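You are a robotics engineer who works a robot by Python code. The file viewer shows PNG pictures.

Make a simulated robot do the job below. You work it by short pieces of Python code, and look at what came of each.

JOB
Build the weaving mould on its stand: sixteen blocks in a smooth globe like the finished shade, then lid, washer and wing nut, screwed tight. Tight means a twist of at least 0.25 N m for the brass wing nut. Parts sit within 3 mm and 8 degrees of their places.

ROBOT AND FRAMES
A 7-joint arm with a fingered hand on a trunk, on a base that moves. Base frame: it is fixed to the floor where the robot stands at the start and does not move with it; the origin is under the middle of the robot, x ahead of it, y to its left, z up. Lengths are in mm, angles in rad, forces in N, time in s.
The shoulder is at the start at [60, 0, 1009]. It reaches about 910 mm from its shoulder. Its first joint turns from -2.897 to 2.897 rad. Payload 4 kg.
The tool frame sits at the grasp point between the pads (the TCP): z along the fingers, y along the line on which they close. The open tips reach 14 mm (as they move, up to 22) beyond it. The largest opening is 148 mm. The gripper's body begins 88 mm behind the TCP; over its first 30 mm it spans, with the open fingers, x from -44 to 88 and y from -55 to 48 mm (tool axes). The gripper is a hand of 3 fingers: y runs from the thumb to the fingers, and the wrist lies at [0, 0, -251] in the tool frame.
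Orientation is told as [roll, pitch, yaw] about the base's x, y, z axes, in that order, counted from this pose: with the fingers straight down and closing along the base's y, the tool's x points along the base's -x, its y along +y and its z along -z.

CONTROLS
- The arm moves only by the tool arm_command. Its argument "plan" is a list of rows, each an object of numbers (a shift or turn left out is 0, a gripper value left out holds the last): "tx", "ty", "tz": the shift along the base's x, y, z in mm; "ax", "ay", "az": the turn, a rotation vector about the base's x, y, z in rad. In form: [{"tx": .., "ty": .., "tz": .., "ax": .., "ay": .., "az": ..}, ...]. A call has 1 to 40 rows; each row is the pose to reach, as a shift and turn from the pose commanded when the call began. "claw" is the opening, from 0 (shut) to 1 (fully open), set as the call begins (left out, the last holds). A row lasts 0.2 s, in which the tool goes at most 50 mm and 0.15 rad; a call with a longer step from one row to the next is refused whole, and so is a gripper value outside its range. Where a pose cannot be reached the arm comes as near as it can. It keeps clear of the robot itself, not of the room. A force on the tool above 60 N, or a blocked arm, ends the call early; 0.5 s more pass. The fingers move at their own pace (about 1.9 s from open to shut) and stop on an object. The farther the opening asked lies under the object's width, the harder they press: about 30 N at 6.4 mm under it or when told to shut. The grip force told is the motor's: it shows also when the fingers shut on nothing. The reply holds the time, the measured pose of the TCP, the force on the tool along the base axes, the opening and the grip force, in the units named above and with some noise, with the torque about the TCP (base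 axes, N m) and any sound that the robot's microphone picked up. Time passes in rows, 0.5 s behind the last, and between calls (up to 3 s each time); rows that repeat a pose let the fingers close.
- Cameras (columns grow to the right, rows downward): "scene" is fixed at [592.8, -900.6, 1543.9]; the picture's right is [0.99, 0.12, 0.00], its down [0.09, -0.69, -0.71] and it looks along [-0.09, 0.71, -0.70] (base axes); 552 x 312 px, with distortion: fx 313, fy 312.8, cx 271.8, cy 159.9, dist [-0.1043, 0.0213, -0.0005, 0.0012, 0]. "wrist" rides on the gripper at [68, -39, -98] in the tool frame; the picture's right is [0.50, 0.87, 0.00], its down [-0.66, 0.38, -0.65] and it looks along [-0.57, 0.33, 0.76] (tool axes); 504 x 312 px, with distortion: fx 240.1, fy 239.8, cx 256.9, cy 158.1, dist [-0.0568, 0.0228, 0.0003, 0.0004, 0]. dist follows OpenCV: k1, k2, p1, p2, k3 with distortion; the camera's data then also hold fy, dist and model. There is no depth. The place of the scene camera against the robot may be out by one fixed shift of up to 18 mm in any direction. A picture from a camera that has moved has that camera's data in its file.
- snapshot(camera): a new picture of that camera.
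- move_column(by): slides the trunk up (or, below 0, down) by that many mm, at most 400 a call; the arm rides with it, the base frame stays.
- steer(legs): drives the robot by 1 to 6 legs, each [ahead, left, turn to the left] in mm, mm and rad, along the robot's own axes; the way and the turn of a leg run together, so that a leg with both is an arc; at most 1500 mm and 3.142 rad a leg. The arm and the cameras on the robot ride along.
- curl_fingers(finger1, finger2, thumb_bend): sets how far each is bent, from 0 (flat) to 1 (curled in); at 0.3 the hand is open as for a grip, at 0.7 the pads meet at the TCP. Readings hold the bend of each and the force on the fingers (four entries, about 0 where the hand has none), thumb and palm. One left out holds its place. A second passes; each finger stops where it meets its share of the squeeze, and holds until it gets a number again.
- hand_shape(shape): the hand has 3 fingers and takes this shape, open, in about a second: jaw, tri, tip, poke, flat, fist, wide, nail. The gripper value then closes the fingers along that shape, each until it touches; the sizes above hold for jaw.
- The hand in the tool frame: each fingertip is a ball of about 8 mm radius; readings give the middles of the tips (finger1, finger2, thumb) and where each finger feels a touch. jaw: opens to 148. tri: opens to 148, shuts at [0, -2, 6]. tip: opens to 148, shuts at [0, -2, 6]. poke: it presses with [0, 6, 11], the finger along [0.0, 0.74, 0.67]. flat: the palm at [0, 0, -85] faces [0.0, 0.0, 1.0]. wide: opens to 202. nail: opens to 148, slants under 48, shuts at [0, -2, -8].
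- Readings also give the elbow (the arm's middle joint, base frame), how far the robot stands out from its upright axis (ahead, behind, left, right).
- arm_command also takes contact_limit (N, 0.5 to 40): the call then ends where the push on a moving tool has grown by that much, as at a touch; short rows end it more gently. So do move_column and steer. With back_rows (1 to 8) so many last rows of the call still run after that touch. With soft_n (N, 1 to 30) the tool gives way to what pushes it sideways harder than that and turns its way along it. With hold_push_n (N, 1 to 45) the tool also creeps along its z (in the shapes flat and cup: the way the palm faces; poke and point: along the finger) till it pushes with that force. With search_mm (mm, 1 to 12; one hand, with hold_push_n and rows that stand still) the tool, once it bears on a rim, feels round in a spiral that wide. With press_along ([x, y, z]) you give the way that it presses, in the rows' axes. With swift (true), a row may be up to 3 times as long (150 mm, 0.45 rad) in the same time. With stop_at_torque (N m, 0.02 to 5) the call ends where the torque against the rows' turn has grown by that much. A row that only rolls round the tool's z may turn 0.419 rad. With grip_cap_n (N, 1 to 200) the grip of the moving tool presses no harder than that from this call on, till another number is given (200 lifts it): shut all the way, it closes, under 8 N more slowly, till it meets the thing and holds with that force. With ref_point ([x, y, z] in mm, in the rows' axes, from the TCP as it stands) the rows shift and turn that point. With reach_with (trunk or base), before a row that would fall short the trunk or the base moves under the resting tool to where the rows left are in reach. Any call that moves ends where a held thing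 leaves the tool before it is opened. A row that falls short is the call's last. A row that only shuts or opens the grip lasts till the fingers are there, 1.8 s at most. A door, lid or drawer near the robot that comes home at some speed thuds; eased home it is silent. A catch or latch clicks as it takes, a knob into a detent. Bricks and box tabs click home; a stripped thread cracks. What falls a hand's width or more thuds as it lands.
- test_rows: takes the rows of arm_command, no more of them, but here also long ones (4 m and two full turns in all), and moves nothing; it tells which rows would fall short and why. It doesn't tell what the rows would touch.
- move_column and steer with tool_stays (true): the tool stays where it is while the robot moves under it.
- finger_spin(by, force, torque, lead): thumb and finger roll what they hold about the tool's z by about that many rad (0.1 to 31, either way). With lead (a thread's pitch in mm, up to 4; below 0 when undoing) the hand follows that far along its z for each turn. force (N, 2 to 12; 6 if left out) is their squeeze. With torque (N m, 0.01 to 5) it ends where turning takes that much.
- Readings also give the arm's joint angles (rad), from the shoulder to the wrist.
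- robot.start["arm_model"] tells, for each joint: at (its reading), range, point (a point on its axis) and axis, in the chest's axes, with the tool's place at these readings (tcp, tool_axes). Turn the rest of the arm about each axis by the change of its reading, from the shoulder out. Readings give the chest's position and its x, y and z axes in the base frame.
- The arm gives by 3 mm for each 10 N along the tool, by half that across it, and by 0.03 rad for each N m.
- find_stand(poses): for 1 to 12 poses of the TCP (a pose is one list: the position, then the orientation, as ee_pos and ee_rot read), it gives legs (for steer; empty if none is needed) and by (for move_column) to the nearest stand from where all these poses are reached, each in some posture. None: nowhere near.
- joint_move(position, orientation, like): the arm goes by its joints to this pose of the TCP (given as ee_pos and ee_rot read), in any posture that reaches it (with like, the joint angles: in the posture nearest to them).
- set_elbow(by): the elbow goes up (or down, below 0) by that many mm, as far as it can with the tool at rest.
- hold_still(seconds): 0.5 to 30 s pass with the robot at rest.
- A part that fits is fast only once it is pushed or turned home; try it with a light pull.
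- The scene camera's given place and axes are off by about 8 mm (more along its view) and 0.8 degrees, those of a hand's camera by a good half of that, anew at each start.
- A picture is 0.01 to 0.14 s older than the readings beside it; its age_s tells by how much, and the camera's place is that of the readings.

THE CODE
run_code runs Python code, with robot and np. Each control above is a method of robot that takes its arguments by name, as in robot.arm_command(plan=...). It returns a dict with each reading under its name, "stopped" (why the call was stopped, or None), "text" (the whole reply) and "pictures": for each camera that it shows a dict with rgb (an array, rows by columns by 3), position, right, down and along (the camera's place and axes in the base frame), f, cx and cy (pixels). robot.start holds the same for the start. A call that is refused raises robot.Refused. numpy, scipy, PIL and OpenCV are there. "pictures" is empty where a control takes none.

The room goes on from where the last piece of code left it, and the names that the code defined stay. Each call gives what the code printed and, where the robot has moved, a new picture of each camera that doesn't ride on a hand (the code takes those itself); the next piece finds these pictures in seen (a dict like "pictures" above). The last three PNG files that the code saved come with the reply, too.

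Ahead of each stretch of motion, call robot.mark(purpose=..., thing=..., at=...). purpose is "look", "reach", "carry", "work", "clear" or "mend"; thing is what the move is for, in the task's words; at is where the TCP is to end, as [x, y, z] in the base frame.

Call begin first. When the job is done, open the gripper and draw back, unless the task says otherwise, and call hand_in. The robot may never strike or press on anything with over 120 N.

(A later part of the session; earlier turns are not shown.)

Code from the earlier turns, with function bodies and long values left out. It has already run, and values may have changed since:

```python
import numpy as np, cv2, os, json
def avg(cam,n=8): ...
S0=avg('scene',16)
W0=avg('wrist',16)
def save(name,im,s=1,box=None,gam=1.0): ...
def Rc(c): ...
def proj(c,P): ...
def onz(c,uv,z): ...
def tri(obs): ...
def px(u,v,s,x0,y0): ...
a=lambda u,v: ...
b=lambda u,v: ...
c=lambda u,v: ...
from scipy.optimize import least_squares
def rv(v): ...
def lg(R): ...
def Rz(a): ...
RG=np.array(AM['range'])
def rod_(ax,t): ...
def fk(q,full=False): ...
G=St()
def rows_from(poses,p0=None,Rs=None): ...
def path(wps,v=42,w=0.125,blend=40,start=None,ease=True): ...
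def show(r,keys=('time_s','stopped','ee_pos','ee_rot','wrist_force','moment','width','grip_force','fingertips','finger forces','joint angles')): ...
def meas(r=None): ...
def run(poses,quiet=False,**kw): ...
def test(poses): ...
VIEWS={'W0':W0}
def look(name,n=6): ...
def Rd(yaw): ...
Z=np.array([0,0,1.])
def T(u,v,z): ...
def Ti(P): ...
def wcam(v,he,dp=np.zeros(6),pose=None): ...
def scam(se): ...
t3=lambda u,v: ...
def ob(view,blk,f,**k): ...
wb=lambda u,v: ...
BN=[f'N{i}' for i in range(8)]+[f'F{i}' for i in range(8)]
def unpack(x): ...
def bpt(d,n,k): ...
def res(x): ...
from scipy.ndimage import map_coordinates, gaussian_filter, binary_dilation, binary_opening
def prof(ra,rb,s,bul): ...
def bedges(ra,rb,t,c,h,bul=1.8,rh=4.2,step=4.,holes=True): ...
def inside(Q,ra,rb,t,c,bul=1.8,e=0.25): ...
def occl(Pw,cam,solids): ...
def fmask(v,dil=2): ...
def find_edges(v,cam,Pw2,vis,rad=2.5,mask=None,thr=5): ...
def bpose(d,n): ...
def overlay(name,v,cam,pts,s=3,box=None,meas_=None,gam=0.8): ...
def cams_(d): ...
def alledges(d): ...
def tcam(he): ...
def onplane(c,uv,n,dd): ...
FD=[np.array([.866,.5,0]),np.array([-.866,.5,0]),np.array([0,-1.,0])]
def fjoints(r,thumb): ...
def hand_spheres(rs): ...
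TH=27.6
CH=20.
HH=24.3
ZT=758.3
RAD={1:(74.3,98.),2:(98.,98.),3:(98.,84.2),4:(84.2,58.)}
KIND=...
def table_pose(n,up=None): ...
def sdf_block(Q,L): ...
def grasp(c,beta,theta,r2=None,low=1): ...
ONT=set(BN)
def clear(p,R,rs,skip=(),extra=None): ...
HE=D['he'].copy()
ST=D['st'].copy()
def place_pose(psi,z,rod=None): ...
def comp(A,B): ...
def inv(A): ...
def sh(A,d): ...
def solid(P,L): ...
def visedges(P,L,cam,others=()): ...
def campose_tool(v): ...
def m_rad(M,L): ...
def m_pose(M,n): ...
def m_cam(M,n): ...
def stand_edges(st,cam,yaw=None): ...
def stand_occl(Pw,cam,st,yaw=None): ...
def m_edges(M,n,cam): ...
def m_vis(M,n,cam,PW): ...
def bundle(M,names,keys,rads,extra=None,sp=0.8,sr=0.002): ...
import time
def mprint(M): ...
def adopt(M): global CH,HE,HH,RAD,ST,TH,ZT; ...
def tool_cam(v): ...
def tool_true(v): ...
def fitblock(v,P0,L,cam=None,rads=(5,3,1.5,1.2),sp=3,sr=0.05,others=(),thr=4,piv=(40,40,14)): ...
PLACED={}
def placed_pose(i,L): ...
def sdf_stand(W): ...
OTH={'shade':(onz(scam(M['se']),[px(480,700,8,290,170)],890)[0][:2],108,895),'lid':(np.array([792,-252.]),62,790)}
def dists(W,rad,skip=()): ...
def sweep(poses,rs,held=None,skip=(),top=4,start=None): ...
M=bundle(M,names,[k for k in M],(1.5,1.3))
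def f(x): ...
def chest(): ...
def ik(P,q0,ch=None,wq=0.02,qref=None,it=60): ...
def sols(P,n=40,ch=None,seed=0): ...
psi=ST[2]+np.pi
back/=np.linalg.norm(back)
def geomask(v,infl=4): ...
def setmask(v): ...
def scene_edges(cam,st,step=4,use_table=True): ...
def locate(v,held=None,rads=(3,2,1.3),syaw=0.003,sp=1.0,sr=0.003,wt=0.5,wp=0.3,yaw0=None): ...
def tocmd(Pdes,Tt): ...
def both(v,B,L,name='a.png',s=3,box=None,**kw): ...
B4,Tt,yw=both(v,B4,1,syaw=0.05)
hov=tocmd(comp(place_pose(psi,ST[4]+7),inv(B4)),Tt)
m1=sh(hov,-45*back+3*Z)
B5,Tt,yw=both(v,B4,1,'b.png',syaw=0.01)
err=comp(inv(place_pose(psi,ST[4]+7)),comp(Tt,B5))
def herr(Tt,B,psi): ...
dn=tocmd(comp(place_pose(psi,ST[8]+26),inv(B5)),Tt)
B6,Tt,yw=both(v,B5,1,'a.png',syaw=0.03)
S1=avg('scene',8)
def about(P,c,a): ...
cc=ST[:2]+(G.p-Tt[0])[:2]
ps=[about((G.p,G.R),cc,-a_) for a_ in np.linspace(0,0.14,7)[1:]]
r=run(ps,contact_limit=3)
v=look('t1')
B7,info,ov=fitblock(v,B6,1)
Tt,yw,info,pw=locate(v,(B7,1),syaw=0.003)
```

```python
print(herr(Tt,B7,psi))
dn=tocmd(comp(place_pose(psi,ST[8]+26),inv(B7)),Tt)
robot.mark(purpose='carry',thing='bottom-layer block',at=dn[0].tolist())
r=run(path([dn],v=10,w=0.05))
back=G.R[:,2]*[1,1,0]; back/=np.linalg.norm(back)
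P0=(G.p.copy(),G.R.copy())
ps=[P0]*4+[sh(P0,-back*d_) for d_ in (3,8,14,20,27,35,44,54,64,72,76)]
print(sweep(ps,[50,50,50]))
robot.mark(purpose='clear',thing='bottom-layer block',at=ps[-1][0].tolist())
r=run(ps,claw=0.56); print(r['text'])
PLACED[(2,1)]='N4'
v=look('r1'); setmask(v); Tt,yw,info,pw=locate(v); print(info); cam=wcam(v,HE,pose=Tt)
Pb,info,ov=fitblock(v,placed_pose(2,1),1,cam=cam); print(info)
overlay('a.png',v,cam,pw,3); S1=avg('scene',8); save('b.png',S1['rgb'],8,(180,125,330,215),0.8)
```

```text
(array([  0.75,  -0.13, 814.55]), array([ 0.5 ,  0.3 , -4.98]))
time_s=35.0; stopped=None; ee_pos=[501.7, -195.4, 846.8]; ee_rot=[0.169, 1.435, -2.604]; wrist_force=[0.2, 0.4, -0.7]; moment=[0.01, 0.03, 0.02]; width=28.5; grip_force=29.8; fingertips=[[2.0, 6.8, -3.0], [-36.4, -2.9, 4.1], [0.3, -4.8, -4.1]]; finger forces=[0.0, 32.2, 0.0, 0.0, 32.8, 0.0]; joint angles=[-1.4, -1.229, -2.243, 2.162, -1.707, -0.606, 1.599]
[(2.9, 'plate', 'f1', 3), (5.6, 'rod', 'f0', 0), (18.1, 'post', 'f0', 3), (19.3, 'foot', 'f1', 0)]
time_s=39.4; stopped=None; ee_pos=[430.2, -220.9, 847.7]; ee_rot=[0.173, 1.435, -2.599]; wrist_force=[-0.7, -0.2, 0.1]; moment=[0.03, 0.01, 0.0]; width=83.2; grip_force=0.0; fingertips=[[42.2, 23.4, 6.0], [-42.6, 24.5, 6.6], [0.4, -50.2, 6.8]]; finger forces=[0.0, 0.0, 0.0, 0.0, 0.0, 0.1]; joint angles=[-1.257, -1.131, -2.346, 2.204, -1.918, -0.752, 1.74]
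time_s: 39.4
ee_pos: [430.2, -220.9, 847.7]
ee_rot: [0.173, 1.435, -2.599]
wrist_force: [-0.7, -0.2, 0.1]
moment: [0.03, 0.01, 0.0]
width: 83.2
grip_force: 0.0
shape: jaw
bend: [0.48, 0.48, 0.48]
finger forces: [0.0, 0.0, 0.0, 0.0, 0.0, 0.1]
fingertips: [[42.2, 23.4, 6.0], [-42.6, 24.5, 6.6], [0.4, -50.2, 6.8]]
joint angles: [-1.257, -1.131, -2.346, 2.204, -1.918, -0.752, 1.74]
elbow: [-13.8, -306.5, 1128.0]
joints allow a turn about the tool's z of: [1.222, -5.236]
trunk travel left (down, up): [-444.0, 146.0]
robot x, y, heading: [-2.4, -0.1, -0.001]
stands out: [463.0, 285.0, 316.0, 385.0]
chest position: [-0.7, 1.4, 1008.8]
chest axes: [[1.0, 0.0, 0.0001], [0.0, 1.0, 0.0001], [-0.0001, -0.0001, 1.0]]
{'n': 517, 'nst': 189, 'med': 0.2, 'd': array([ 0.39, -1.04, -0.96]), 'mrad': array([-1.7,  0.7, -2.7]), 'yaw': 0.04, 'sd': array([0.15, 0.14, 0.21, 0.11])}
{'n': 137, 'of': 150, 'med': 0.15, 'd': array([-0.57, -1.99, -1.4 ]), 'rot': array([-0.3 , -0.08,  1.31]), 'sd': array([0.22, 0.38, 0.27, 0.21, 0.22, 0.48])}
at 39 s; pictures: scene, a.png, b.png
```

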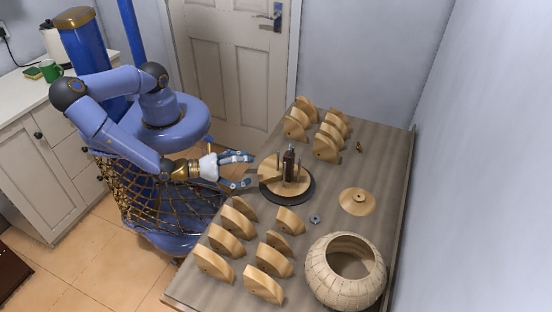

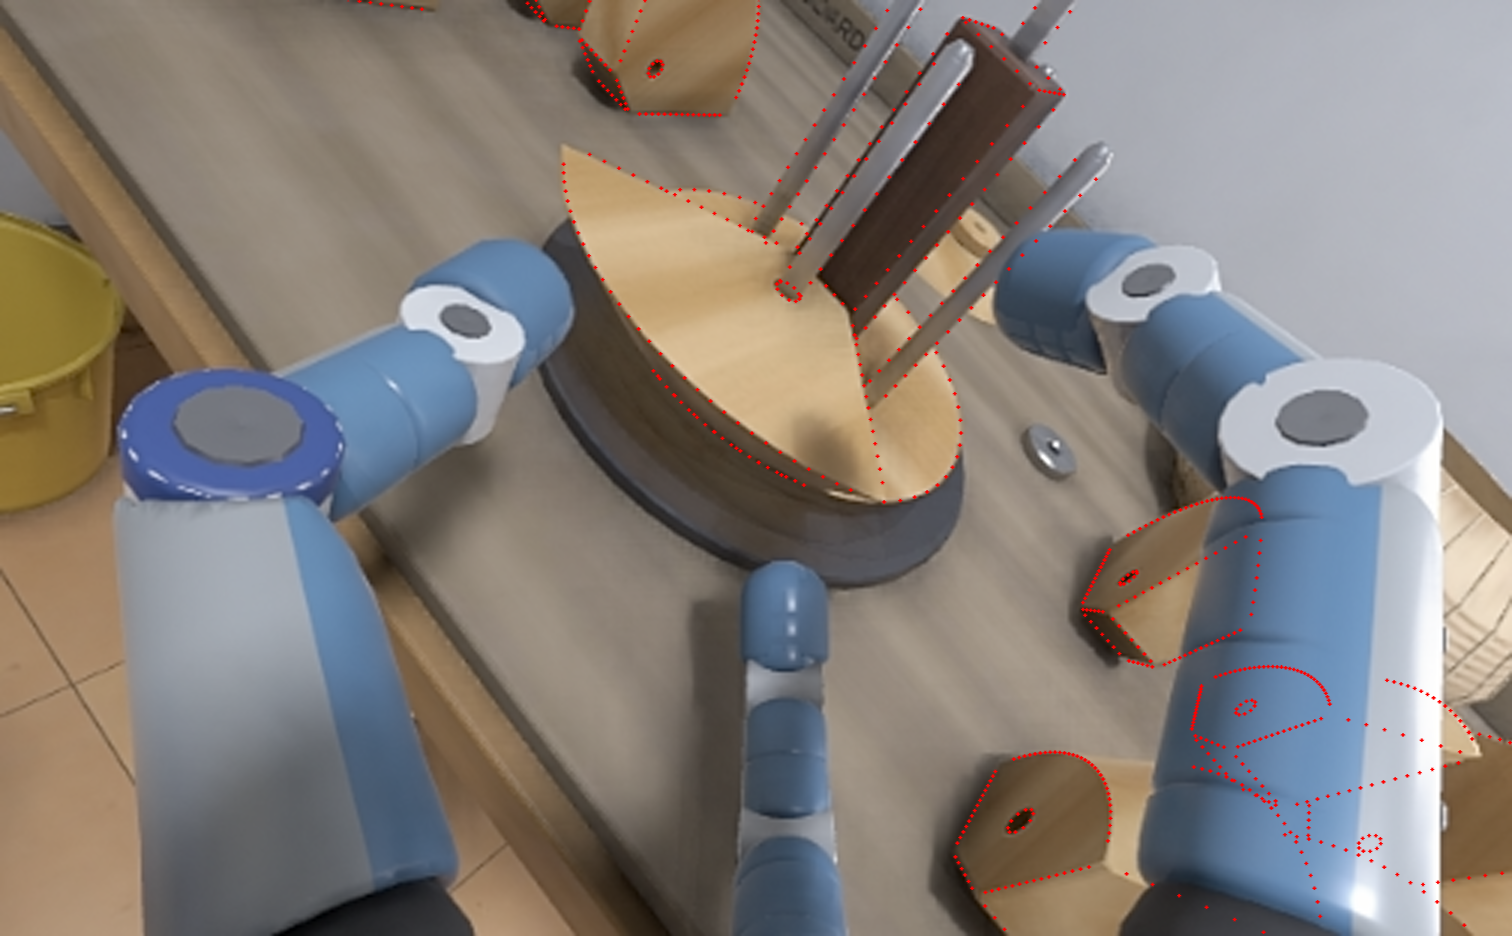

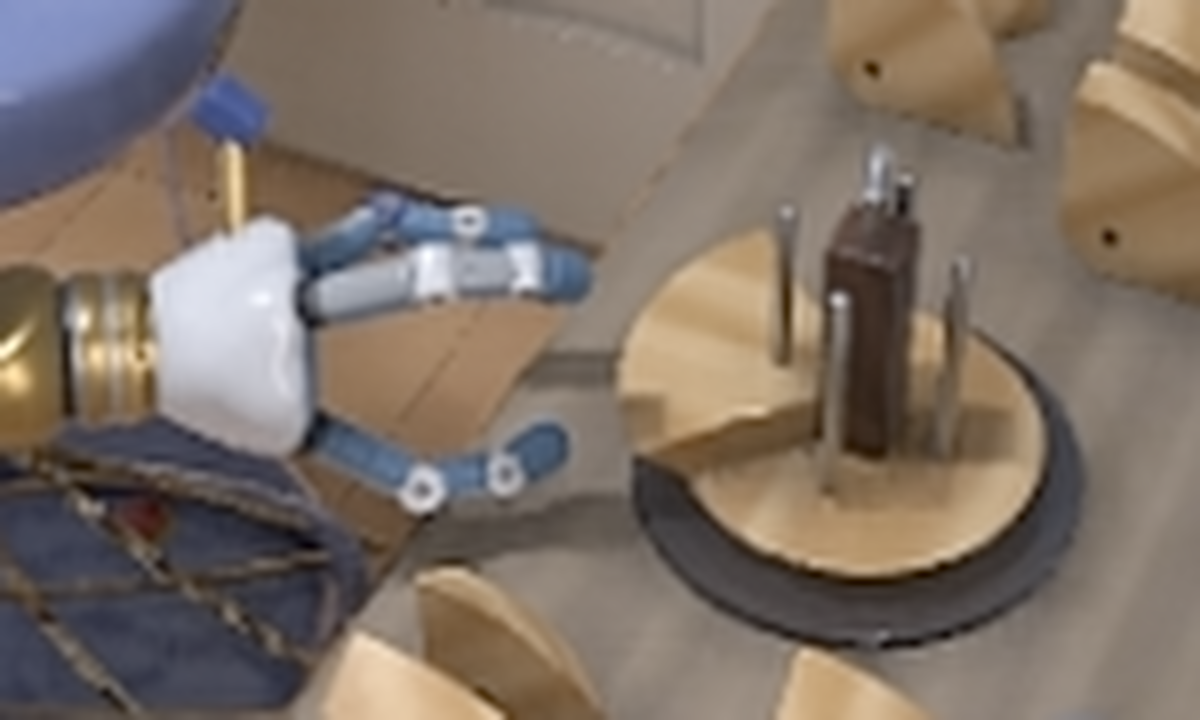

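```python
cW=m_cam(M,'W0'); cS=m_cam(M,'S'); c1=m_cam(M,'c1b'); vd=VIEWS['c1d']; cd=wcam(vd,HE,pose=tool_true(vd))
print('board edge',Ti(onz(cW,[c(300,0),c(900,455),c(1430,860)],ZT)))
print('table edge top',Ti(onz(cW,[c(345,0),c(900,420),c(1445,850)],ZT-3)))
print('table edge low',Ti(onz(cW,[c(385,0),c(900,397),c(1448,843)],ZT-35)))
print('bucket base',Ti(onz(cW,[c(1300,392),c(1250,420),c(1365,410)],0)),'rim',Ti(onz(cW,[c(1345,468),c(1445,530),c(1330,612),c(1252,560)],280)))
print('bucket cd',Ti(onz(cd,[t3(150,462),t3(90,440)],0)),Ti(onz(cd,[t3(90,204),t3(90,375),t3(0,290)],280)))
print('bin',Ti(onz(cW,[c(990,378),c(1085,412),c(1040,375)],0)),'stool',Ti(onz(cW,[c(1143,437)],0)),'green',Ti(onz(cW,[c(455,20)],0)))
print('platform',onz(cW,[c(1380,170),c(1200,80),c(1150,10)],250))
print('robot',Ti([0,0,0]),Ti([60,0,0]))
P,e=tri([(c1,t3(1087,184)),(m_cam(M,'V2'),t3(843,634)),(cS,a(1087,1081))]); print('lid hole',P,Ti(P),e)
P,e=tri([(c1,t3(1203,400)),(m_cam(M,'V2'),t3(646,508)),(cS,b(1303,303))]); print('washer',P,Ti(P),e)
vb=VIEWS['V3b']; P,e=tri([(wcam(vb,HE,pose=tool_true(vb)),t3(792,565)),(m_cam(M,'p1'),t3(191,396)),(cS,a(1088,585))]); print('nut',P,Ti(P),e)
save('a.png',W0['rgb'],4,(150,0,504,200),0.6)
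```

```text
board edge [[-155.36 -355.45  762.91]
 [-156.57  -71.12  762.91]
 [-156.62  443.14  762.91]]
table edge top [[-165.18 -344.71  759.91]
 [-170.29  -83.2   759.91]
 [-169.63  443.9   759.91]]
table edge low [[-157.71 -343.78  727.91]
 [-162.6   -81.04  727.91]
 [-158.07  491.01  727.91]]
bucket base [[-166.75  540.3     0.  ]
 [ -89.51  529.09    0.  ]
 [-215.92  629.23    0.  ]] rim [[-201.44  472.74  280.  ]
 [-237.23  633.72  280.  ]
 [ -64.48  652.99  280.  ]
 [ -45.85  511.24  280.  ]]
bucket cd [[-145.61  531.35    0.  ]
 [-191.    582.4     0.  ]] [[-115.91  684.44  280.  ]
 [-175.62  468.69  280.  ]
 [-209.1   580.77  280.  ]]
bin [[123.54 224.15   0.  ]
 [ 68.16 355.68   0.  ]
 [ 71.66 268.8    0.  ]] stool [[ 37.44 445.     0.  ]] green [[ 212.91 -498.84    0.  ]]
platform [[ 230.56  126.36  250.  ]
 [ 249.87  -64.79  250.  ]
 [ 225.22 -133.75  250.  ]]
robot [-593.58   42.02    0.  ] [-535.9    58.55    0.  ]
lid hole [ 796.36 -251.77  786.65] [241.33  19.51 786.65] [array([ 0.06, -0.25]), array([ 0.04, -0.12]), array([-0.02,  0.07])]
washer [ 662.   -343.03  769.44] [ 137.33 -105.25  769.44] [array([-0.05, -0.41]), array([0.1 , 0.01]), array([-0.15,  0.16])]
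nut [818.38   5.7  774.59] [191.53 273.07 774.59] [array([-0.33,  0.28]), array([1.1 , 0.29]), array([0.12, 0.09])]
at 39 s; pictures: a.png
```

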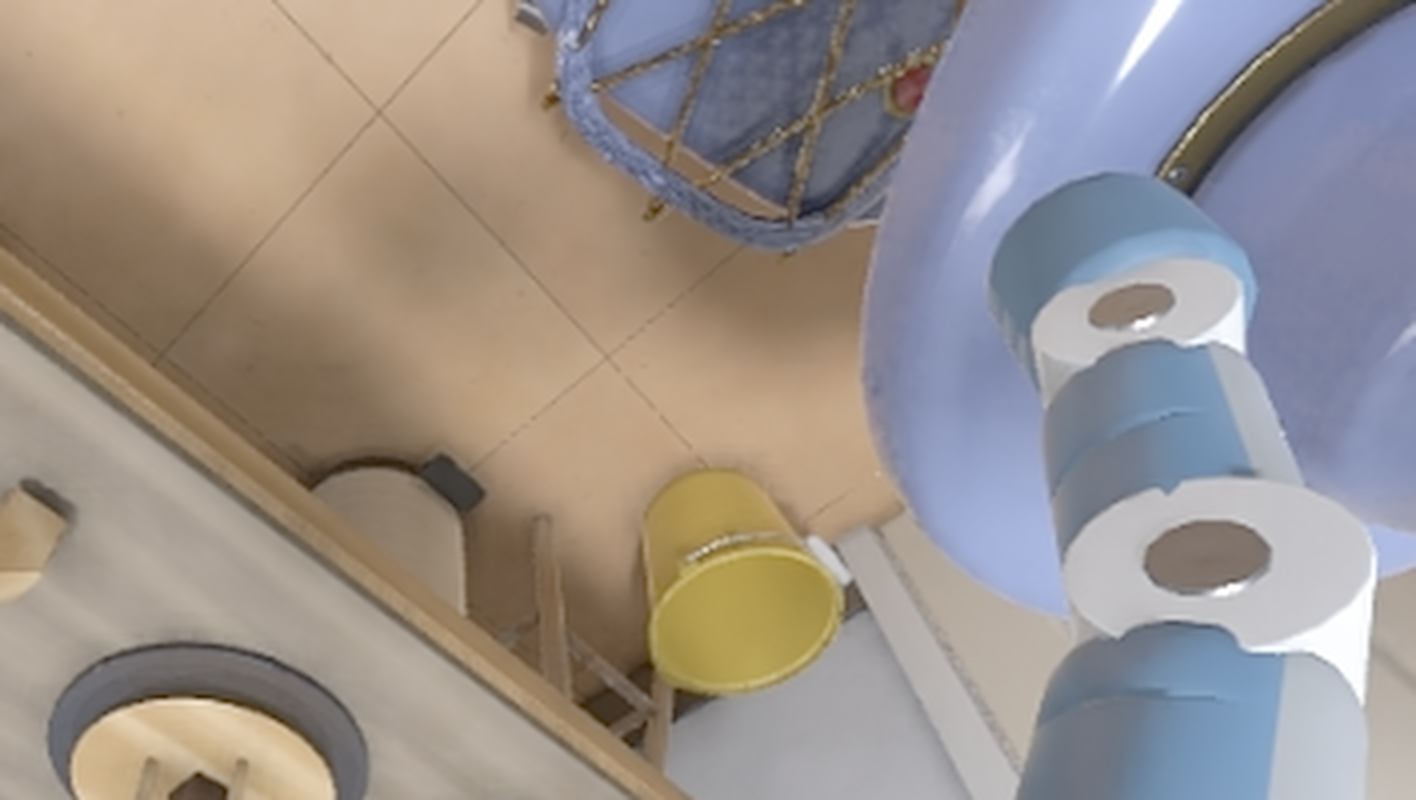

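```python
OTH={'shade':(OTH['shade'][0],110,900),'lid':(np.array([796.4,-251.8]),62,788),'nut':(np.array([818.4,5.7]),26,790),'washer':(np.array([662,-343.]),17,771)}
_,RT0,ps0,ax0=fk(np.zeros(7),True); RT0=np.round(RT0); EA=np.array([36.5,0,336.6]); EB=np.array([-36.5,0,323.4]); SH=np.array([60.1,0,0.2]); LW=250.7
def Ry(a): return rod_([0,1,0],a)
def zyz(R,s):
    b=s*np.arccos(np.clip(R[2,2],-1,1)); return np.arctan2(s*R[1,2],s*R[0,2]),b,np.arctan2(s*R[2,1],-s*R[2,0])
def aik(P,ch,sw,s2=1,s6=1):
    cp,cR=ch; R=cR.T@P[1]; W=cR.T@(P[0]-cp)-LW*R[:,2]-SH; Dd=np.linalg.norm(W); la,lb=np.linalg.norm(EA),np.linalg.norm(EB)
    cs=(Dd*Dd-la*la-lb*lb)/(2*la*lb)
    if cs>1: return None
    q4=np.arccos(cs)+np.arctan2(36.5,336.6)+np.arctan2(36.5,323.4); w0=EA+Ry(q4)@EB; w0/=np.linalg.norm(w0); w=W/Dd
    y=np.cross(Z,w); y/=np.linalg.norm(y); y=rod_(w,sw)@y; Rs=np.c_[w,y,np.cross(w,y)]@np.c_[w0,[0,1,0],np.cross(w0,[0,1,0])].T
    a1,q2,q3=zyz(Rs,s2); q5,q6,q7=zyz((Rs@Ry(q4)).T@R@RT0.T,s6)
    return np.array([-a1,q2,q3,q4,q5,q6,q7]),cp+cR@(SH+Rs@EA)
def marg(q): return min((q-RG[:,0]).min(),(RG[:,1]-q).min())
def mkchest(u,v,z=1009,hd=-16): return T(u,v,z),Rz(np.radians(hd))
def reach(P,ch,s2=1):
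    best=(-9,None,None); ok=[]
    for sw in np.radians(np.arange(-80,81,10)):
        for s6 in (1,-1):
            o=aik(P,ch,sw,s2,s6)
            if o is None: return -9,None,[]
            m=marg(o[0])
            if m>0.05: ok.append(int(round(np.degrees(sw))))
            if m>best[0]: best=(round(m,2),o[0],None)
    return best[0],best[1],(min(ok),max(ok)) if ok else None
q=np.array(G.r['joint angles']); print(q,[aik(meas(),chest(),s_,-1,-1)[0] for s_ in (1.0,)])
def hand_spheres(rs):
    S=[];names=[]
    for i,r_ in enumerate(rs):
        J=fjoints(r_,i==2); rad=[10.5,9.8,7.8,6.3]
        for k in range(3):
            for s in np.linspace(0,1,7)[1:]:
                q=J[k]+(J[k+1]-J[k])*s; S.append(np.r_[FD[i]*q[0]+[0,0,q[1]],rad[k]+(rad[k+1]-rad[k])*s]); names.append(['F1','F2','Th'][i])
    for i in range(3):
        for z,rr_,ra in ((-103,28,21),(-120,22,24)): S.append(np.r_[FD[i]*rr_+[0,0,z],ra]); names.append('palm')
    for z in range(-140,-240,-15): S.append([0,0,z,38]); names.append('neck')
    S.append([0,0,-251,55]); names.append('wrist')
    for rr_,z,ra in ((86,-108,20),(65,-112,10),(85,-130,10)): S.append(np.r_[-FD[1]*rr_+[0,0,z],ra]); names.append('cam')
    return np.array(S,float),np.array(names)
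RB=5.8
def grasp2(c,beta,theta,cfg='T',rt=None):
    """thumb touches at c, under the block (T) or on top (P); returns tool pose in the block frame and finger radii"""
    be,te=np.radians(beta),np.radians(theta); e=np.array([np.cos(be),np.sin(be),0])
    zt_=-(np.cos(te)*e+np.sin(te)*Z); dd=np.sin(te)*e-np.cos(te)*Z; span=(TH+2*RB)/np.cos(te); rt=span/1.5 if rt is None else rt
    dt=dd if cfg=='T' else -dd; y=-dt; R=np.c_[np.cross(y,zt_),y,zt_]
    p=np.array([c[0],c[1],-RB if cfg=='T' else TH+RB])-rt*dt-6*zt_
    return (p,R),[2*(span-rt)]*2+[rt]
def face_margins(GR,rs,L,cfg):
    out=[]
    for i in range(3):
        q=GR[0]+GR[1]@(FD[i]*rs[i]+[0,0,6]); top=q[2]>TH/2; Rr=RAD[L][1 if top else 0]
        out.append(min(Rr-np.hypot(q[0],q[1]),q[0],q[1],np.hypot(q[0]-HH,q[1]-HH)-(9 if (L<4 or not top) else 4)))
    return out
def hclear(P,rs,skip=(),only=None):
    S,nm=hand_spheres(rs); d=dists(S[:,:3]@P[1].T+P[0],S[:,3],skip); k=min(d,key=lambda k:d[k].min()); return round(float(d[k].min()),1),k,str(nm[d[k].argmin()])
def own_clear(GR,rs,L):
    S,nm=hand_spheres(rs); m=S[:,2]<-5; return float((sdf_block(S[m,:3]@GR[1].T+GR[0],L)-S[m,3]).min())
def release_gap(GR,rs,i,L,opn=7):
    for g in np.arange(14,90,2.):
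        P=comp(place_pose(ST[2]+i*np.pi/2,ST[8]+(L-1)*TH+g),GR); S,nm=hand_spheres([r_+opn for r_ in rs]); d=dists(S[:,:3]@P[1].T+P[0],S[:,3])
        bad=[k for k in d if d[k].min()<(8 if k in BN or k in OTH or k=='table' else 1.5) and k not in('rod','post','stud')]
        if not bad: return g,P,lim if g>14 else None
        lim=(bad[0],str(nm[d[bad[0]].argmin()]))
    return 99,P,lim
def best_c(L,beta,theta,cfg,rt=None,mm=4.5):
    be=np.radians(beta); e=np.array([np.cos(be),np.sin(be)]); best=None; com=np.array([1,1])*(0.424*np.mean(RAD[L])+1)
    for cx in np.arange(8,92,2.):
        for cy in np.arange(8,92,2.):
            GR,rs=grasp2((cx,cy),beta,theta,cfg,rt); m=min(face_margins(GR,rs,L,cfg)); d=np.array([cx,cy])-com
            sc=min(m,mm)*10+0.3*min(m,9)+0.25*(d@e)-0.2*abs(d[0]*e[1]-d[1]*e[0])
            if best is None or sc>best[0]: best=(sc,(float(cx),float(cy)),round(m,1))
    return best[1:]
def evalg(n,up,i,off,theta,cfg,ch,c=None,rt=None,pre=8):
    L=KIND[n][0]; beta=45+off if up<0 else 45-off
    m=None
    if c is None: c,m=best_c(L,beta,theta,cfg,rt)
    GR,rs=grasp2(c,beta,theta,cfg,rt); m=round(min(face_margins(GR,rs,L,cfg)),1)
    pk=comp(table_pose(n,up),GR); cl=hclear(pk,[max(rs)+pre]*3,skip=(n,)); had=n in ONT; ONT.discard(n)
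    g,P,lim=release_gap(GR,rs,i,L); hv=comp(place_pose(ST[2]+i*np.pi/2,ST[4]+8),GR)
    if had: ONT.add(n)
    a_,b_,c_=reach(pk,ch),reach(P,ch),reach(hv,ch)
    print(n,'L',L,'up',up,'rod',i,'off',off,'th',theta,cfg,'c',c,'m',m,'own',round(own_clear(GR,rs,L),1),'pick',cl,'gap',g,lim,'| IK',a_[0],a_[2],b_[0],b_[2],c_[0],c_[2])
    return GR,rs
CHs=mkchest(-465,0)
ONT0=set(ONT); PL0=dict(PLACED)
def trial(seq,ch):
    global ONT,PLACED
    o,p=set(ONT),dict(PLACED)
    for n,up,i,opts in seq:
        for off,theta,cfg in opts: evalg(n,up,i,off,theta,cfg,ch)
        ONT.discard(n); PLACED[(i,KIND[n][0])]=n
    ONT.clear(); ONT.update(o); PLACED.clear(); PLACED.update(p)
t0=time.time()
trial([('F4',-1,2,[(60,15,'T')]),
 ('F1',1,0,[(60,18,'T'),(70,18,'T'),(80,18,'T')]),('N1',1,3,[(45,18,'T'),(60,18,'T'),(70,18,'T')]),('F7',-1,1,[(45,18,'T'),(60,18,'T')]),
 ('F0',1,0,[(70,15,'T')]),('N0',1,3,[(45,15,'T'),(60,15,'T')]),('N7',-1,1,[(45,15,'T'),(60,15,'T')]),
 ('F5',-1,0,[(60,15,'T'),(70,15,'T')]),('N5',1,3,[(45,15,'T'),(55,15,'T')]),('F6',-1,1,[(45,15,'T'),(55,15,'T')]),('N2',-1,2,[(45,15,'T'),(55,15,'T')]),
 ('F3',-1,0,[(60,15,'P'),(70,15,'P')]),('F2',1,3,[(45,15,'P')]),('N3',1,2,[(45,15,'P'),(60,15,'P')]),('N6',-1,1,[(25,15,'P'),(35,15,'P')])],CHs)
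print(time.time()-t0)
```

```text
[-1.26 -1.13 -2.35  2.2  -1.92 -0.75  1.74] [array([-1.12, -1.29, -2.18,  2.2 , -2.15, -0.56,  1.9 ])]
F4 L 2 up -1 rod 2 off 60 th 15 T c (26.0, 82.0) m 4.6 own 2.4 pick (17.6, 'F5', 'Th') gap 24.0 ('P2L1', 'Th') | IK 0.6 (-80, 80) 0.28 (-30, 80) 0.24 (-30, 80)
F1 L 1 up 1 rod 0 off 60 th 18 T c (64.0, 28.0) m 4.6 own 3.0 pick (12.9, 'F0', 'Th') gap 76.0 ('shade', 'wrist') | IK 0.79 (-80, 80) 0.02 None -0.01 None
F1 L 1 up 1 rod 0 off 70 th 18 T c (66.0, 22.0) m 4.9 own 2.3 pick (12.3, 'F0', 'Th') gap 76.0 ('shade', 'wrist') | IK 0.62 (-80, 80) 0.25 (10, 80) 0.23 (10, 80)
F1 L 1 up 1 rod 0 off 80 th 18 T c (66.0, 18.0) m 5.7 own 1.6 pick (4.6, 'N1', 'cam') gap 74.0 ('F3', 'cam') | IK 0.49 (-80, 80) 0.48 (-10, 80) 0.45 (-10, 80)
N1 L 1 up 1 rod 3 off 45 th 18 T c (56.0, 36.0) m 7.9 own 1.6 pick (2.8, 'N2', 'F1') gap 36.0 ('N3', 'neck') | IK 0.54 (-80, 80) 0.28 (-40, 80) 0.24 (-40, 80)
N1 L 1 up 1 rod 3 off 60 th 18 T c (64.0, 28.0) m 4.6 own 3.0 pick (12.9, 'N0', 'Th') gap 26.0 ('P2L2', 'F1') | IK 0.33 (-80, 80) 0.07 (-40, 80) 0.01 None
N1 L 1 up 1 rod 3 off 70 th 18 T c (66.0, 22.0) m 4.9 own 2.3 pick (12.2, 'N0', 'Th') gap 28.0 ('P2L2', 'F1') | IK 0.21 (-80, 80) -0.07 None -0.13 None
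F7 L 1 up -1 rod 1 off 45 th 18 T c (36.0, 56.0) m 7.9 own 1.6 pick (-1.6, 'F6', 'F2') gap 56.0 ('N5', 'cam') | IK 1.13 (-80, 80) 0.25 (-80, 40) 0.23 (-80, 40)
F7 L 1 up -1 rod 1 off 60 th 18 T c (28.0, 64.0) m 4.6 own 3.0 pick (10.4, 'F6', 'F1') gap 26.0 ('P2L2', 'F2') | IK 0.94 (-80, 80) 0.05 (-80, 40) -0.0 None
F0 L 2 up 1 rod 0 off 70 th 15 T c (78.0, 24.0) m 5.1 own 2.4 pick (35.9, 'N0', 'F1') gap 60.0 ('shade', 'wrist') | IK 0.82 (-80, 80) 0.15 (20, 80) 0.14 (30, 80)
N0 L 2 up 1 rod 3 off 45 th 15 T c (84.0, 34.0) m 4.7 own 3.0 pick (66.1, 'table', 'F1') gap 32.0 ('N3', 'palm') | IK 0.75 (-80, 80) 0.27 (-30, 80) 0.25 (-30, 80)
N0 L 2 up 1 rod 3 off 60 th 15 T c (82.0, 26.0) m 4.6 own 2.4 pick (56.5, 'table', 'F1') gap 24.0 ('P3L1', 'Th') | IK 0.54 (-80, 80) 0.05 None 0.01 None
N7 L 2 up -1 rod 1 off 45 th 15 T c (34.0, 84.0) m 4.7 own 3.0 pick (11.2, 'N6', 'F2') gap 58.0 ('N5', 'cam') | IK 0.74 (-80, 80) 0.24 (-80, 30) 0.23 (-80, 30)
N7 L 2 up -1 rod 1 off 60 th 15 T c (26.0, 82.0) m 4.6 own 2.4 pick (17.6, 'N6', 'F2') gap 50.0 ('N5', 'cam') | IK 0.53 (-80, 80) 0.01 None -0.01 None
F5 L 3 up -1 rod 0 off 60 th 15 T c (26.0, 64.0) m 5.0 own 2.4 pick (12.6, 'F6', 'Th') gap 32.0 ('P0L2', 'Th') | IK 0.67 (-80, 80) -0.01 None -0.03 None
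F5 L 3 up -1 rod 0 off 70 th 15 T c (22.0, 62.0) m 5.0 own 2.4 pick (11.1, 'F6', 'Th') gap 34.0 ('P0L2', 'Th') | IK 0.51 (-80, 80) 0.24 (-80, -10) 0.23 (-80, -20)
N5 L 3 up 1 rod 3 off 45 th 15 T c (68.0, 30.0) m 5.5 own 2.4 pick (14.4, 'N6', 'F1') gap 28.0 ('P3L2', 'Th') | IK 0.74 (-80, 80) 0.24 (-30, 80) 0.23 (-30, 80)
N5 L 3 up 1 rod 3 off 55 th 15 T c (64.0, 28.0) m 5.6 own 2.4 pick (15.7, 'N6', 'F1') gap 30.0 ('P3L2', 'Th') | IK 0.61 (-80, 80) 0.09 (-40, 80) 0.08 (-40, 80)
F6 L 3 up -1 rod 1 off 45 th 15 T c (30.0, 68.0) m 5.5 own 2.4 pick (50.1, 'table', 'F1') gap 28.0 ('P1L2', 'Th') | IK 1.07 (-80, 80) 0.22 (-80, 30) 0.21 (-80, 30)
F6 L 3 up -1 rod 1 off 55 th 15 T c (28.0, 64.0) m 5.6 own 2.4 pick (40.9, 'table', 'F2') gap 30.0 ('P1L2', 'Th') | IK 0.88 (-80, 80) 0.08 (-80, 40) 0.06 (-80, 40)
N2 L 3 up -1 rod 2 off 45 th 15 T c (30.0, 68.0) m 5.5 own 2.4 pick (17.5, 'N3', 'Th') gap 28.0 ('P2L2', 'Th') | IK 0.75 (-80, 80) 0.03 None 0.02 None
N2 L 3 up -1 rod 2 off 55 th 15 T c (28.0, 64.0) m 5.6 own 2.4 pick (16.0, 'N3', 'Th') gap 30.0 ('P2L2', 'Th') | IK 0.62 (-80, 80) 0.17 (-30, 80) 0.16 (-30, 80)
F3 L 4 up -1 rod 0 off 60 th 15 P c (32.0, 42.0) m 5.3 own 8.1 pick (-0.1, 'F2', 'Th') gap 24.0 ('P1L3', 'F1') | IK 0.8 (-80, 80) 0.03 None 0.02 None
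F3 L 4 up -1 rod 0 off 70 th 15 P c (32.0, 42.0) m 5.3 own 8.6 pick (-2.8, 'F2', 'Th') gap 24.0 ('P1L3', 'F1') | IK 0.65 (-80, 80) 0.27 (-80, -10) 0.27 (-80, -10)
F2 L 4 up 1 rod 3 off 45 th 15 P c (44.0, 30.0) m 4.9 own 5.5 pick (18.9, 'shade', 'cam') gap 24.0 ('P2L3', 'F2') | IK 0.97 (-80, 80) 0.23 (-30, 80) 0.23 (-30, 80)
N3 L 4 up 1 rod 2 off 45 th 15 P c (44.0, 30.0) m 4.9 own 5.5 pick (16.9, 'P2L2', 'Th') gap 24.0 ('P1L3', 'F2') | IK 0.35 (-80, 80) 0.01 None 0.01 None
N3 L 4 up 1 rod 2 off 60 th 15 P c (42.0, 32.0) m 5.3 own 8.1 pick (22.3, 'P2L2', 'Th') gap 24.0 ('P1L3', 'F2') | IK 0.14 (-80, 80) 0.22 (-80, 30) 0.22 (-80, 30)
N6 L 4 up -1 rod 1 off 25 th 15 P c (34.0, 40.0) m 5.6 own 1.4 pick (31.8, 'table', 'Th') gap 38.0 ('P2L4', 'F1') | IK 0.89 (-80, 80) 0.54 (-80, 30) 0.54 (-80, 30)
N6 L 4 up -1 rod 1 off 35 th 15 P c (32.0, 38.0) m 8.5 own -0.1 pick (29.7, 'table', 'Th') gap 48.0 ('P2L4', 'F1') | IK 0.72 (-80, 80) 0.37 (-80, 30) 0.38 (-80, 30)
4.139824628829956
at 39 s; pictures: none, as the robot has not moved
```

```python
cV1=m_cam(M,'V1'); s8=lambda u,v:px(u,v,8,290,170)
rim=[(cS,s8(*q)) for q in [(285,680),(340,545),(455,515),(600,565),(688,720),(640,840),(520,880),(370,830)]]+[(cV1,t3(*q)) for q in [(890,708),(975,752),(930,797),(870,807)]]+[(cd,t3(*q)) for q in [(1305,492),(1455,680),(1400,545),(1365,620)]]
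def f(x): return np.array([np.linalg.norm(onz(c_,[uv],x[2])[0][:2]-x[:2])-x[3] for c_,uv in rim])
s_=least_squares(f,[740,-530,880,62],loss='soft_l1'); print(s_.x,s_.fun); SHD=s_.x
OTH.pop('shade',None); _d0=dists
def dists(W,rad,skip=()):
    out={}
    for n in ONT:
        if n in skip: continue
        o,Rb=table_pose(n); out[n]=sdf_block((W-o)@Rb,KIND[n][0])-rad
    for (i,L) in PLACED:
        o,Rb=placed_pose(i,L); out[f'P{i}L{L}']=sdf_block((W-o)@Rb,L)-rad
    for k,d in sdf_stand(W).items(): out[k]=d-rad
    for k,(c_,r_,h) in OTH.items():
        d=np.hypot(*(W[:,:2]-c_).T)-r_; out[k]=np.hypot(np.maximum(d,0),np.maximum(W[:,2]-h,0))-rad
    rr_=np.hypot(*(W[:,:2]-SHD[:2]).T); out['shade']=np.hypot(np.maximum(rr_-32,0),W[:,2]-(ZT+42))-79-rad
    out['table']=np.hypot(np.maximum(-170-Ti(W)[:,0],0),np.maximum(W[:,2]-ZT,0))-rad
    cp,cR=CHX if CHX is not None else chest(); Q=(W-cp)@cR
    dx=np.hypot(np.maximum(np.maximum(Q[:,0]-65,-100-Q[:,0]),0),Q[:,1])-178; out['disc']=np.hypot(np.maximum(dx,0),np.maximum(np.maximum(Q[:,2]+172,-280-Q[:,2]),0))-rad
    out['armbase']=np.hypot(np.maximum(np.hypot(Q[:,0]-60,Q[:,1])-85,0),np.maximum(Q[:,2]-40,0))-rad
    return out
CHX=None
ph=np.linspace(-0.5,1.45,12); aa=np.arange(24)*np.pi/12
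pts=np.array([[SHD[0]+(32+79*np.cos(p_))*np.cos(a_),SHD[1]+(32+79*np.cos(p_))*np.sin(a_),ZT+42+79*np.sin(p_)] for p_ in ph for a_ in aa])
overlay('a.png',S0,cS,pts,6,(280,200,420,312)); overlay('b.png',vd,cd,pts,4,(350,120,504,312))
def scan(seq,chs):
    global CHX
    o,p=set(ONT),dict(PLACED)
    for n,up,i,offs,ths,cfg in seq:
        L=KIND[n][0]
        for off in offs:
          for theta in ths:
            beta=45+off if up<0 else 45-off; c_,m=best_c(L,beta,theta,cfg); GR,rs=grasp2(c_,beta,theta,cfg); CHX=chs[0]
            pk=comp(table_pose(n,up),GR); cl=hclear(pk,[max(rs)+8]*3,skip=(n,)); ONT.discard(n); g,P,lim=release_gap(GR,rs,i,L); hv=comp(place_pose(ST[2]+i*np.pi/2,ST[4]+8),GR); ONT.add(n)
            print(n,f'L{L} rod{i} off{off} th{theta}',c_,m,cl,'gap',g,lim,[(float(reach(pk,ch)[0]),float(min(reach(P,ch)[0],reach(hv,ch)[0]))) for ch in chs])
        ONT.discard(n); PLACED[(i,L)]=n
    ONT.clear(); ONT.update(o); PLACED.clear(); PLACED.update(p); CHX=None
chs=[mkchest(-470,0,1009),mkchest(-470,0,1100),mkchest(-500,0,1060),mkchest(-470,-60,1100)]
scan([('F1',1,0,(70,75,80),(15,20),'T'),('N1',1,3,(45,52,60),(15,20),'T'),('F7',-1,1,(52,60,67),(15,20),'T'),
('F0',1,0,(70,77),(15,),'T'),('N0',1,3,(45,52),(15,),'T'),('N7',-1,1,(55,62,70),(15,20),'T'),('F4',-1,2,(55,60),(15,),'T')],chs)
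```

```text
[ 741.29 -519.37  874.3    60.86] [-0.53  1.64 -0.   -0.15 -0.17  0.92  0.24  0.38  2.89 -1.13 -0.83 -1.73  1.85 -2.12 13.6  -9.15]
F1 L1 rod0 off70 th15 (66.0, 22.0) 4.9 (9.6, 'F0', 'Th') gap 80.0 ('F3', 'cam') [(0.66, 0.18), (0.67, 0.19), (0.76, 0.04), (0.55, 0.38)]
F1 L1 rod0 off70 th20 (66.0, 22.0) 4.9 (14.1, 'F0', 'Th') gap 68.0 ('F3', 'cam') [(0.63, 0.23), (0.64, 0.28), (0.73, 0.14), (0.54, 0.45)]
F1 L1 rod0 off75 th15 (64.0, 22.0) 6.8 (8.2, 'F0', 'Th') gap 80.0 ('F3', 'cam') [(0.59, 0.31), (0.61, 0.33), (0.7, 0.23), (0.5, 0.51)]
F1 L1 rod0 off75 th20 (66.0, 20.0) 5.5 (13.6, 'F0', 'Th') gap 68.0 ('F3', 'cam') [(0.56, 0.34), (0.58, 0.39), (0.66, 0.28), (0.48, 0.56)]
F1 L1 rod0 off80 th15 (66.0, 18.0) 4.7 (9.2, 'N1', 'cam') gap 80.0 ('F3', 'cam') [(0.52, 0.42), (0.55, 0.44), (0.62, 0.36), (0.43, 0.6)]
F1 L1 rod0 off80 th20 (66.0, 18.0) 6.0 (1.7, 'N1', 'cam') gap 48.0 ('F3', 'cam') [(0.49, 0.46), (0.53, 0.51), (0.6, 0.41), (0.42, 0.65)]
N1 L1 rod3 off45 th15 (56.0, 36.0) 7.9 (3.6, 'N2', 'F1') gap 44.0 ('N3', 'neck') [(0.58, 0.26), (0.58, 0.32), (0.67, 0.35), (0.47, 0.18)]
N1 L1 rod3 off45 th20 (56.0, 36.0) 7.9 (1.2, 'N2', 'F1') gap 30.0 ('N3', 'neck') [(0.54, 0.26), (0.54, 0.29), (0.63, 0.34), (0.44, 0.16)]
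N1 L1 rod3 off52 th15 (60.0, 34.0) 5.5 (7.4, 'N2', 'F1') gap 40.0 ('N3', 'neck') [(0.49, 0.15), (0.48, 0.21), (0.57, 0.25), (0.36, 0.08)]
N1 L1 rod3 off52 th20 (60.0, 34.0) 5.5 (5.8, 'N2', 'F1') gap 24.0 ('N3', 'neck') [(0.44, 0.15), (0.44, 0.19), (0.53, 0.24), (0.34, 0.07)]
N1 L1 rod3 off60 th15 (64.0, 28.0) 4.6 (10.3, 'N0', 'Th') gap 22.0 ('plate', 'Th') [(0.38, 0.02), (0.37, 0.09), (0.45, 0.12), (0.25, -0.03)]
N1 L1 rod3 off60 th20 (64.0, 28.0) 4.6 (13.7, 'N2', 'F2') gap 22.0 ('plate', 'Th') [(0.33, 0.03), (0.33, 0.07), (0.41, 0.11), (0.22, -0.05)]
F7 L1 rod1 off52 th15 (34.0, 60.0) 5.5 (4.2, 'F6', 'F2') gap 66.0 ('N5', 'cam') [(1.16, 0.14), (1.11, 0.2), (1.11, 0.23), (1.01, 0.35)]
F7 L1 rod1 off52 th20 (34.0, 60.0) 5.5 (2.2, 'F6', 'F2') gap 50.0 ('N5', 'cam') [(1.1, 0.14), (1.1, 0.18), (1.13, 0.23), (1.03, 0.33)]
F7 L1 rod1 off60 th15 (28.0, 64.0) 4.6 (12.0, 'F6', 'F1') gap 22.0 ('plate', 'Th') [(0.99, 0.01), (0.99, 0.08), (1.1, 0.1), (1.08, 0.22)]
F7 L1 rod1 off60 th20 (28.0, 64.0) 4.6 (9.2, 'F6', 'F1') gap 22.0 ('plate', 'Th') [(0.94, 0.01), (0.94, 0.06), (1.05, 0.1), (1.11, 0.2)]
F7 L1 rod1 off67 th15 (24.0, 64.0) 6.0 (11.9, 'F6', 'F1') gap 24.0 ('plate', 'Th') [(0.87, -0.1), (0.87, -0.02), (0.97, 0.01), (1.05, 0.12)]
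F7 L1 rod1 off67 th20 (22.0, 66.0) 4.9 (9.4, 'F6', 'F1') gap 22.0 ('plate', 'Th') [(0.82, -0.09), (0.82, -0.04), (0.92, -0.0), (0.99, 0.09)]
F0 L2 rod0 off70 th15 (78.0, 24.0) 5.1 (35.9, 'N0', 'F1') gap 48.0 ('F3', 'cam') [(0.84, 0.12), (0.83, 0.11), (0.93, -9.0), (0.69, 0.32)]
F0 L2 rod0 off77 th15 (78.0, 20.0) 4.5 (20.6, 'N0', 'cam') gap 50.0 ('F3', 'cam') [(0.73, 0.3), (0.74, 0.32), (0.83, 0.2), (0.59, 0.5)]
N0 L2 rod3 off45 th15 (84.0, 34.0) 4.7 (66.1, 'table', 'F1') gap 32.0 ('N3', 'palm') [(0.76, 0.26), (0.74, 0.31), (0.84, 0.35), (0.59, 0.17)]
N0 L2 rod3 off52 th15 (84.0, 28.0) 5.2 (62.4, 'table', 'F1') gap 24.0 ('P3L1', 'Th') [(0.66, 0.14), (0.63, 0.2), (0.72, 0.23), (0.48, 0.06)]
N7 L2 rod1 off55 th15 (28.0, 82.0) 5.5 (16.2, 'N6', 'F2') gap 58.0 ('N5', 'cam') [(0.61, 0.08), (0.59, 0.14), (0.67, 0.17), (0.77, 0.3)]
N7 L2 rod1 off55 th20 (28.0, 84.0) 6.1 (14.8, 'N6', 'F2') gap 48.0 ('N5', 'cam') [(0.55, 0.08), (0.53, 0.12), (0.62, 0.16), (0.7, 0.28)]
N7 L2 rod1 off62 th15 (26.0, 80.0) 5.4 (17.4, 'N6', 'F2') gap 26.0 ('P1L1', 'Th') [(0.52, -0.02), (0.51, 0.05), (0.58, 0.07), (0.69, 0.2)]
N7 L2 rod1 off62 th20 (24.0, 84.0) 5.0 (17.3, 'N6', 'F2') gap 22.0 ('P1L1', 'Th') [(0.46, -0.02), (0.45, 0.02), (0.53, 0.06), (0.62, 0.17)]
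N7 L2 rod1 off70 th15 (24.0, 78.0) 5.1 (17.4, 'N6', 'F2') gap 26.0 ('P1L1', 'Th') [(0.43, -0.13), (0.43, -0.05), (0.49, -0.03), (0.62, 0.08)]
N7 L2 rod1 off70 th20 (22.0, 80.0) 5.9 (17.0, 'N6', 'F2') gap 24.0 ('P1L1', 'Th') [(0.38, -0.13), (0.38, -0.08), (0.44, -0.04), (0.55, 0.06)]
F4 L2 rod2 off55 th15 (28.0, 82.0) 5.5 (18.3, 'F5', 'Th') gap 24.0 ('P2L1', 'Th') [(0.71, 0.18), (0.69, 0.24), (0.81, 0.27), (0.76, 0.1)]
F4 L2 rod2 off60 th15 (26.0, 82.0) 4.6 (17.1, 'P1L2', 'F2') gap 24.0 ('P2L1', 'Th') [(0.62, 0.25), (0.6, 0.31), (0.72, 0.35), (0.67, 0.17)]
at 39 s; pictures: a.png, b.png
```

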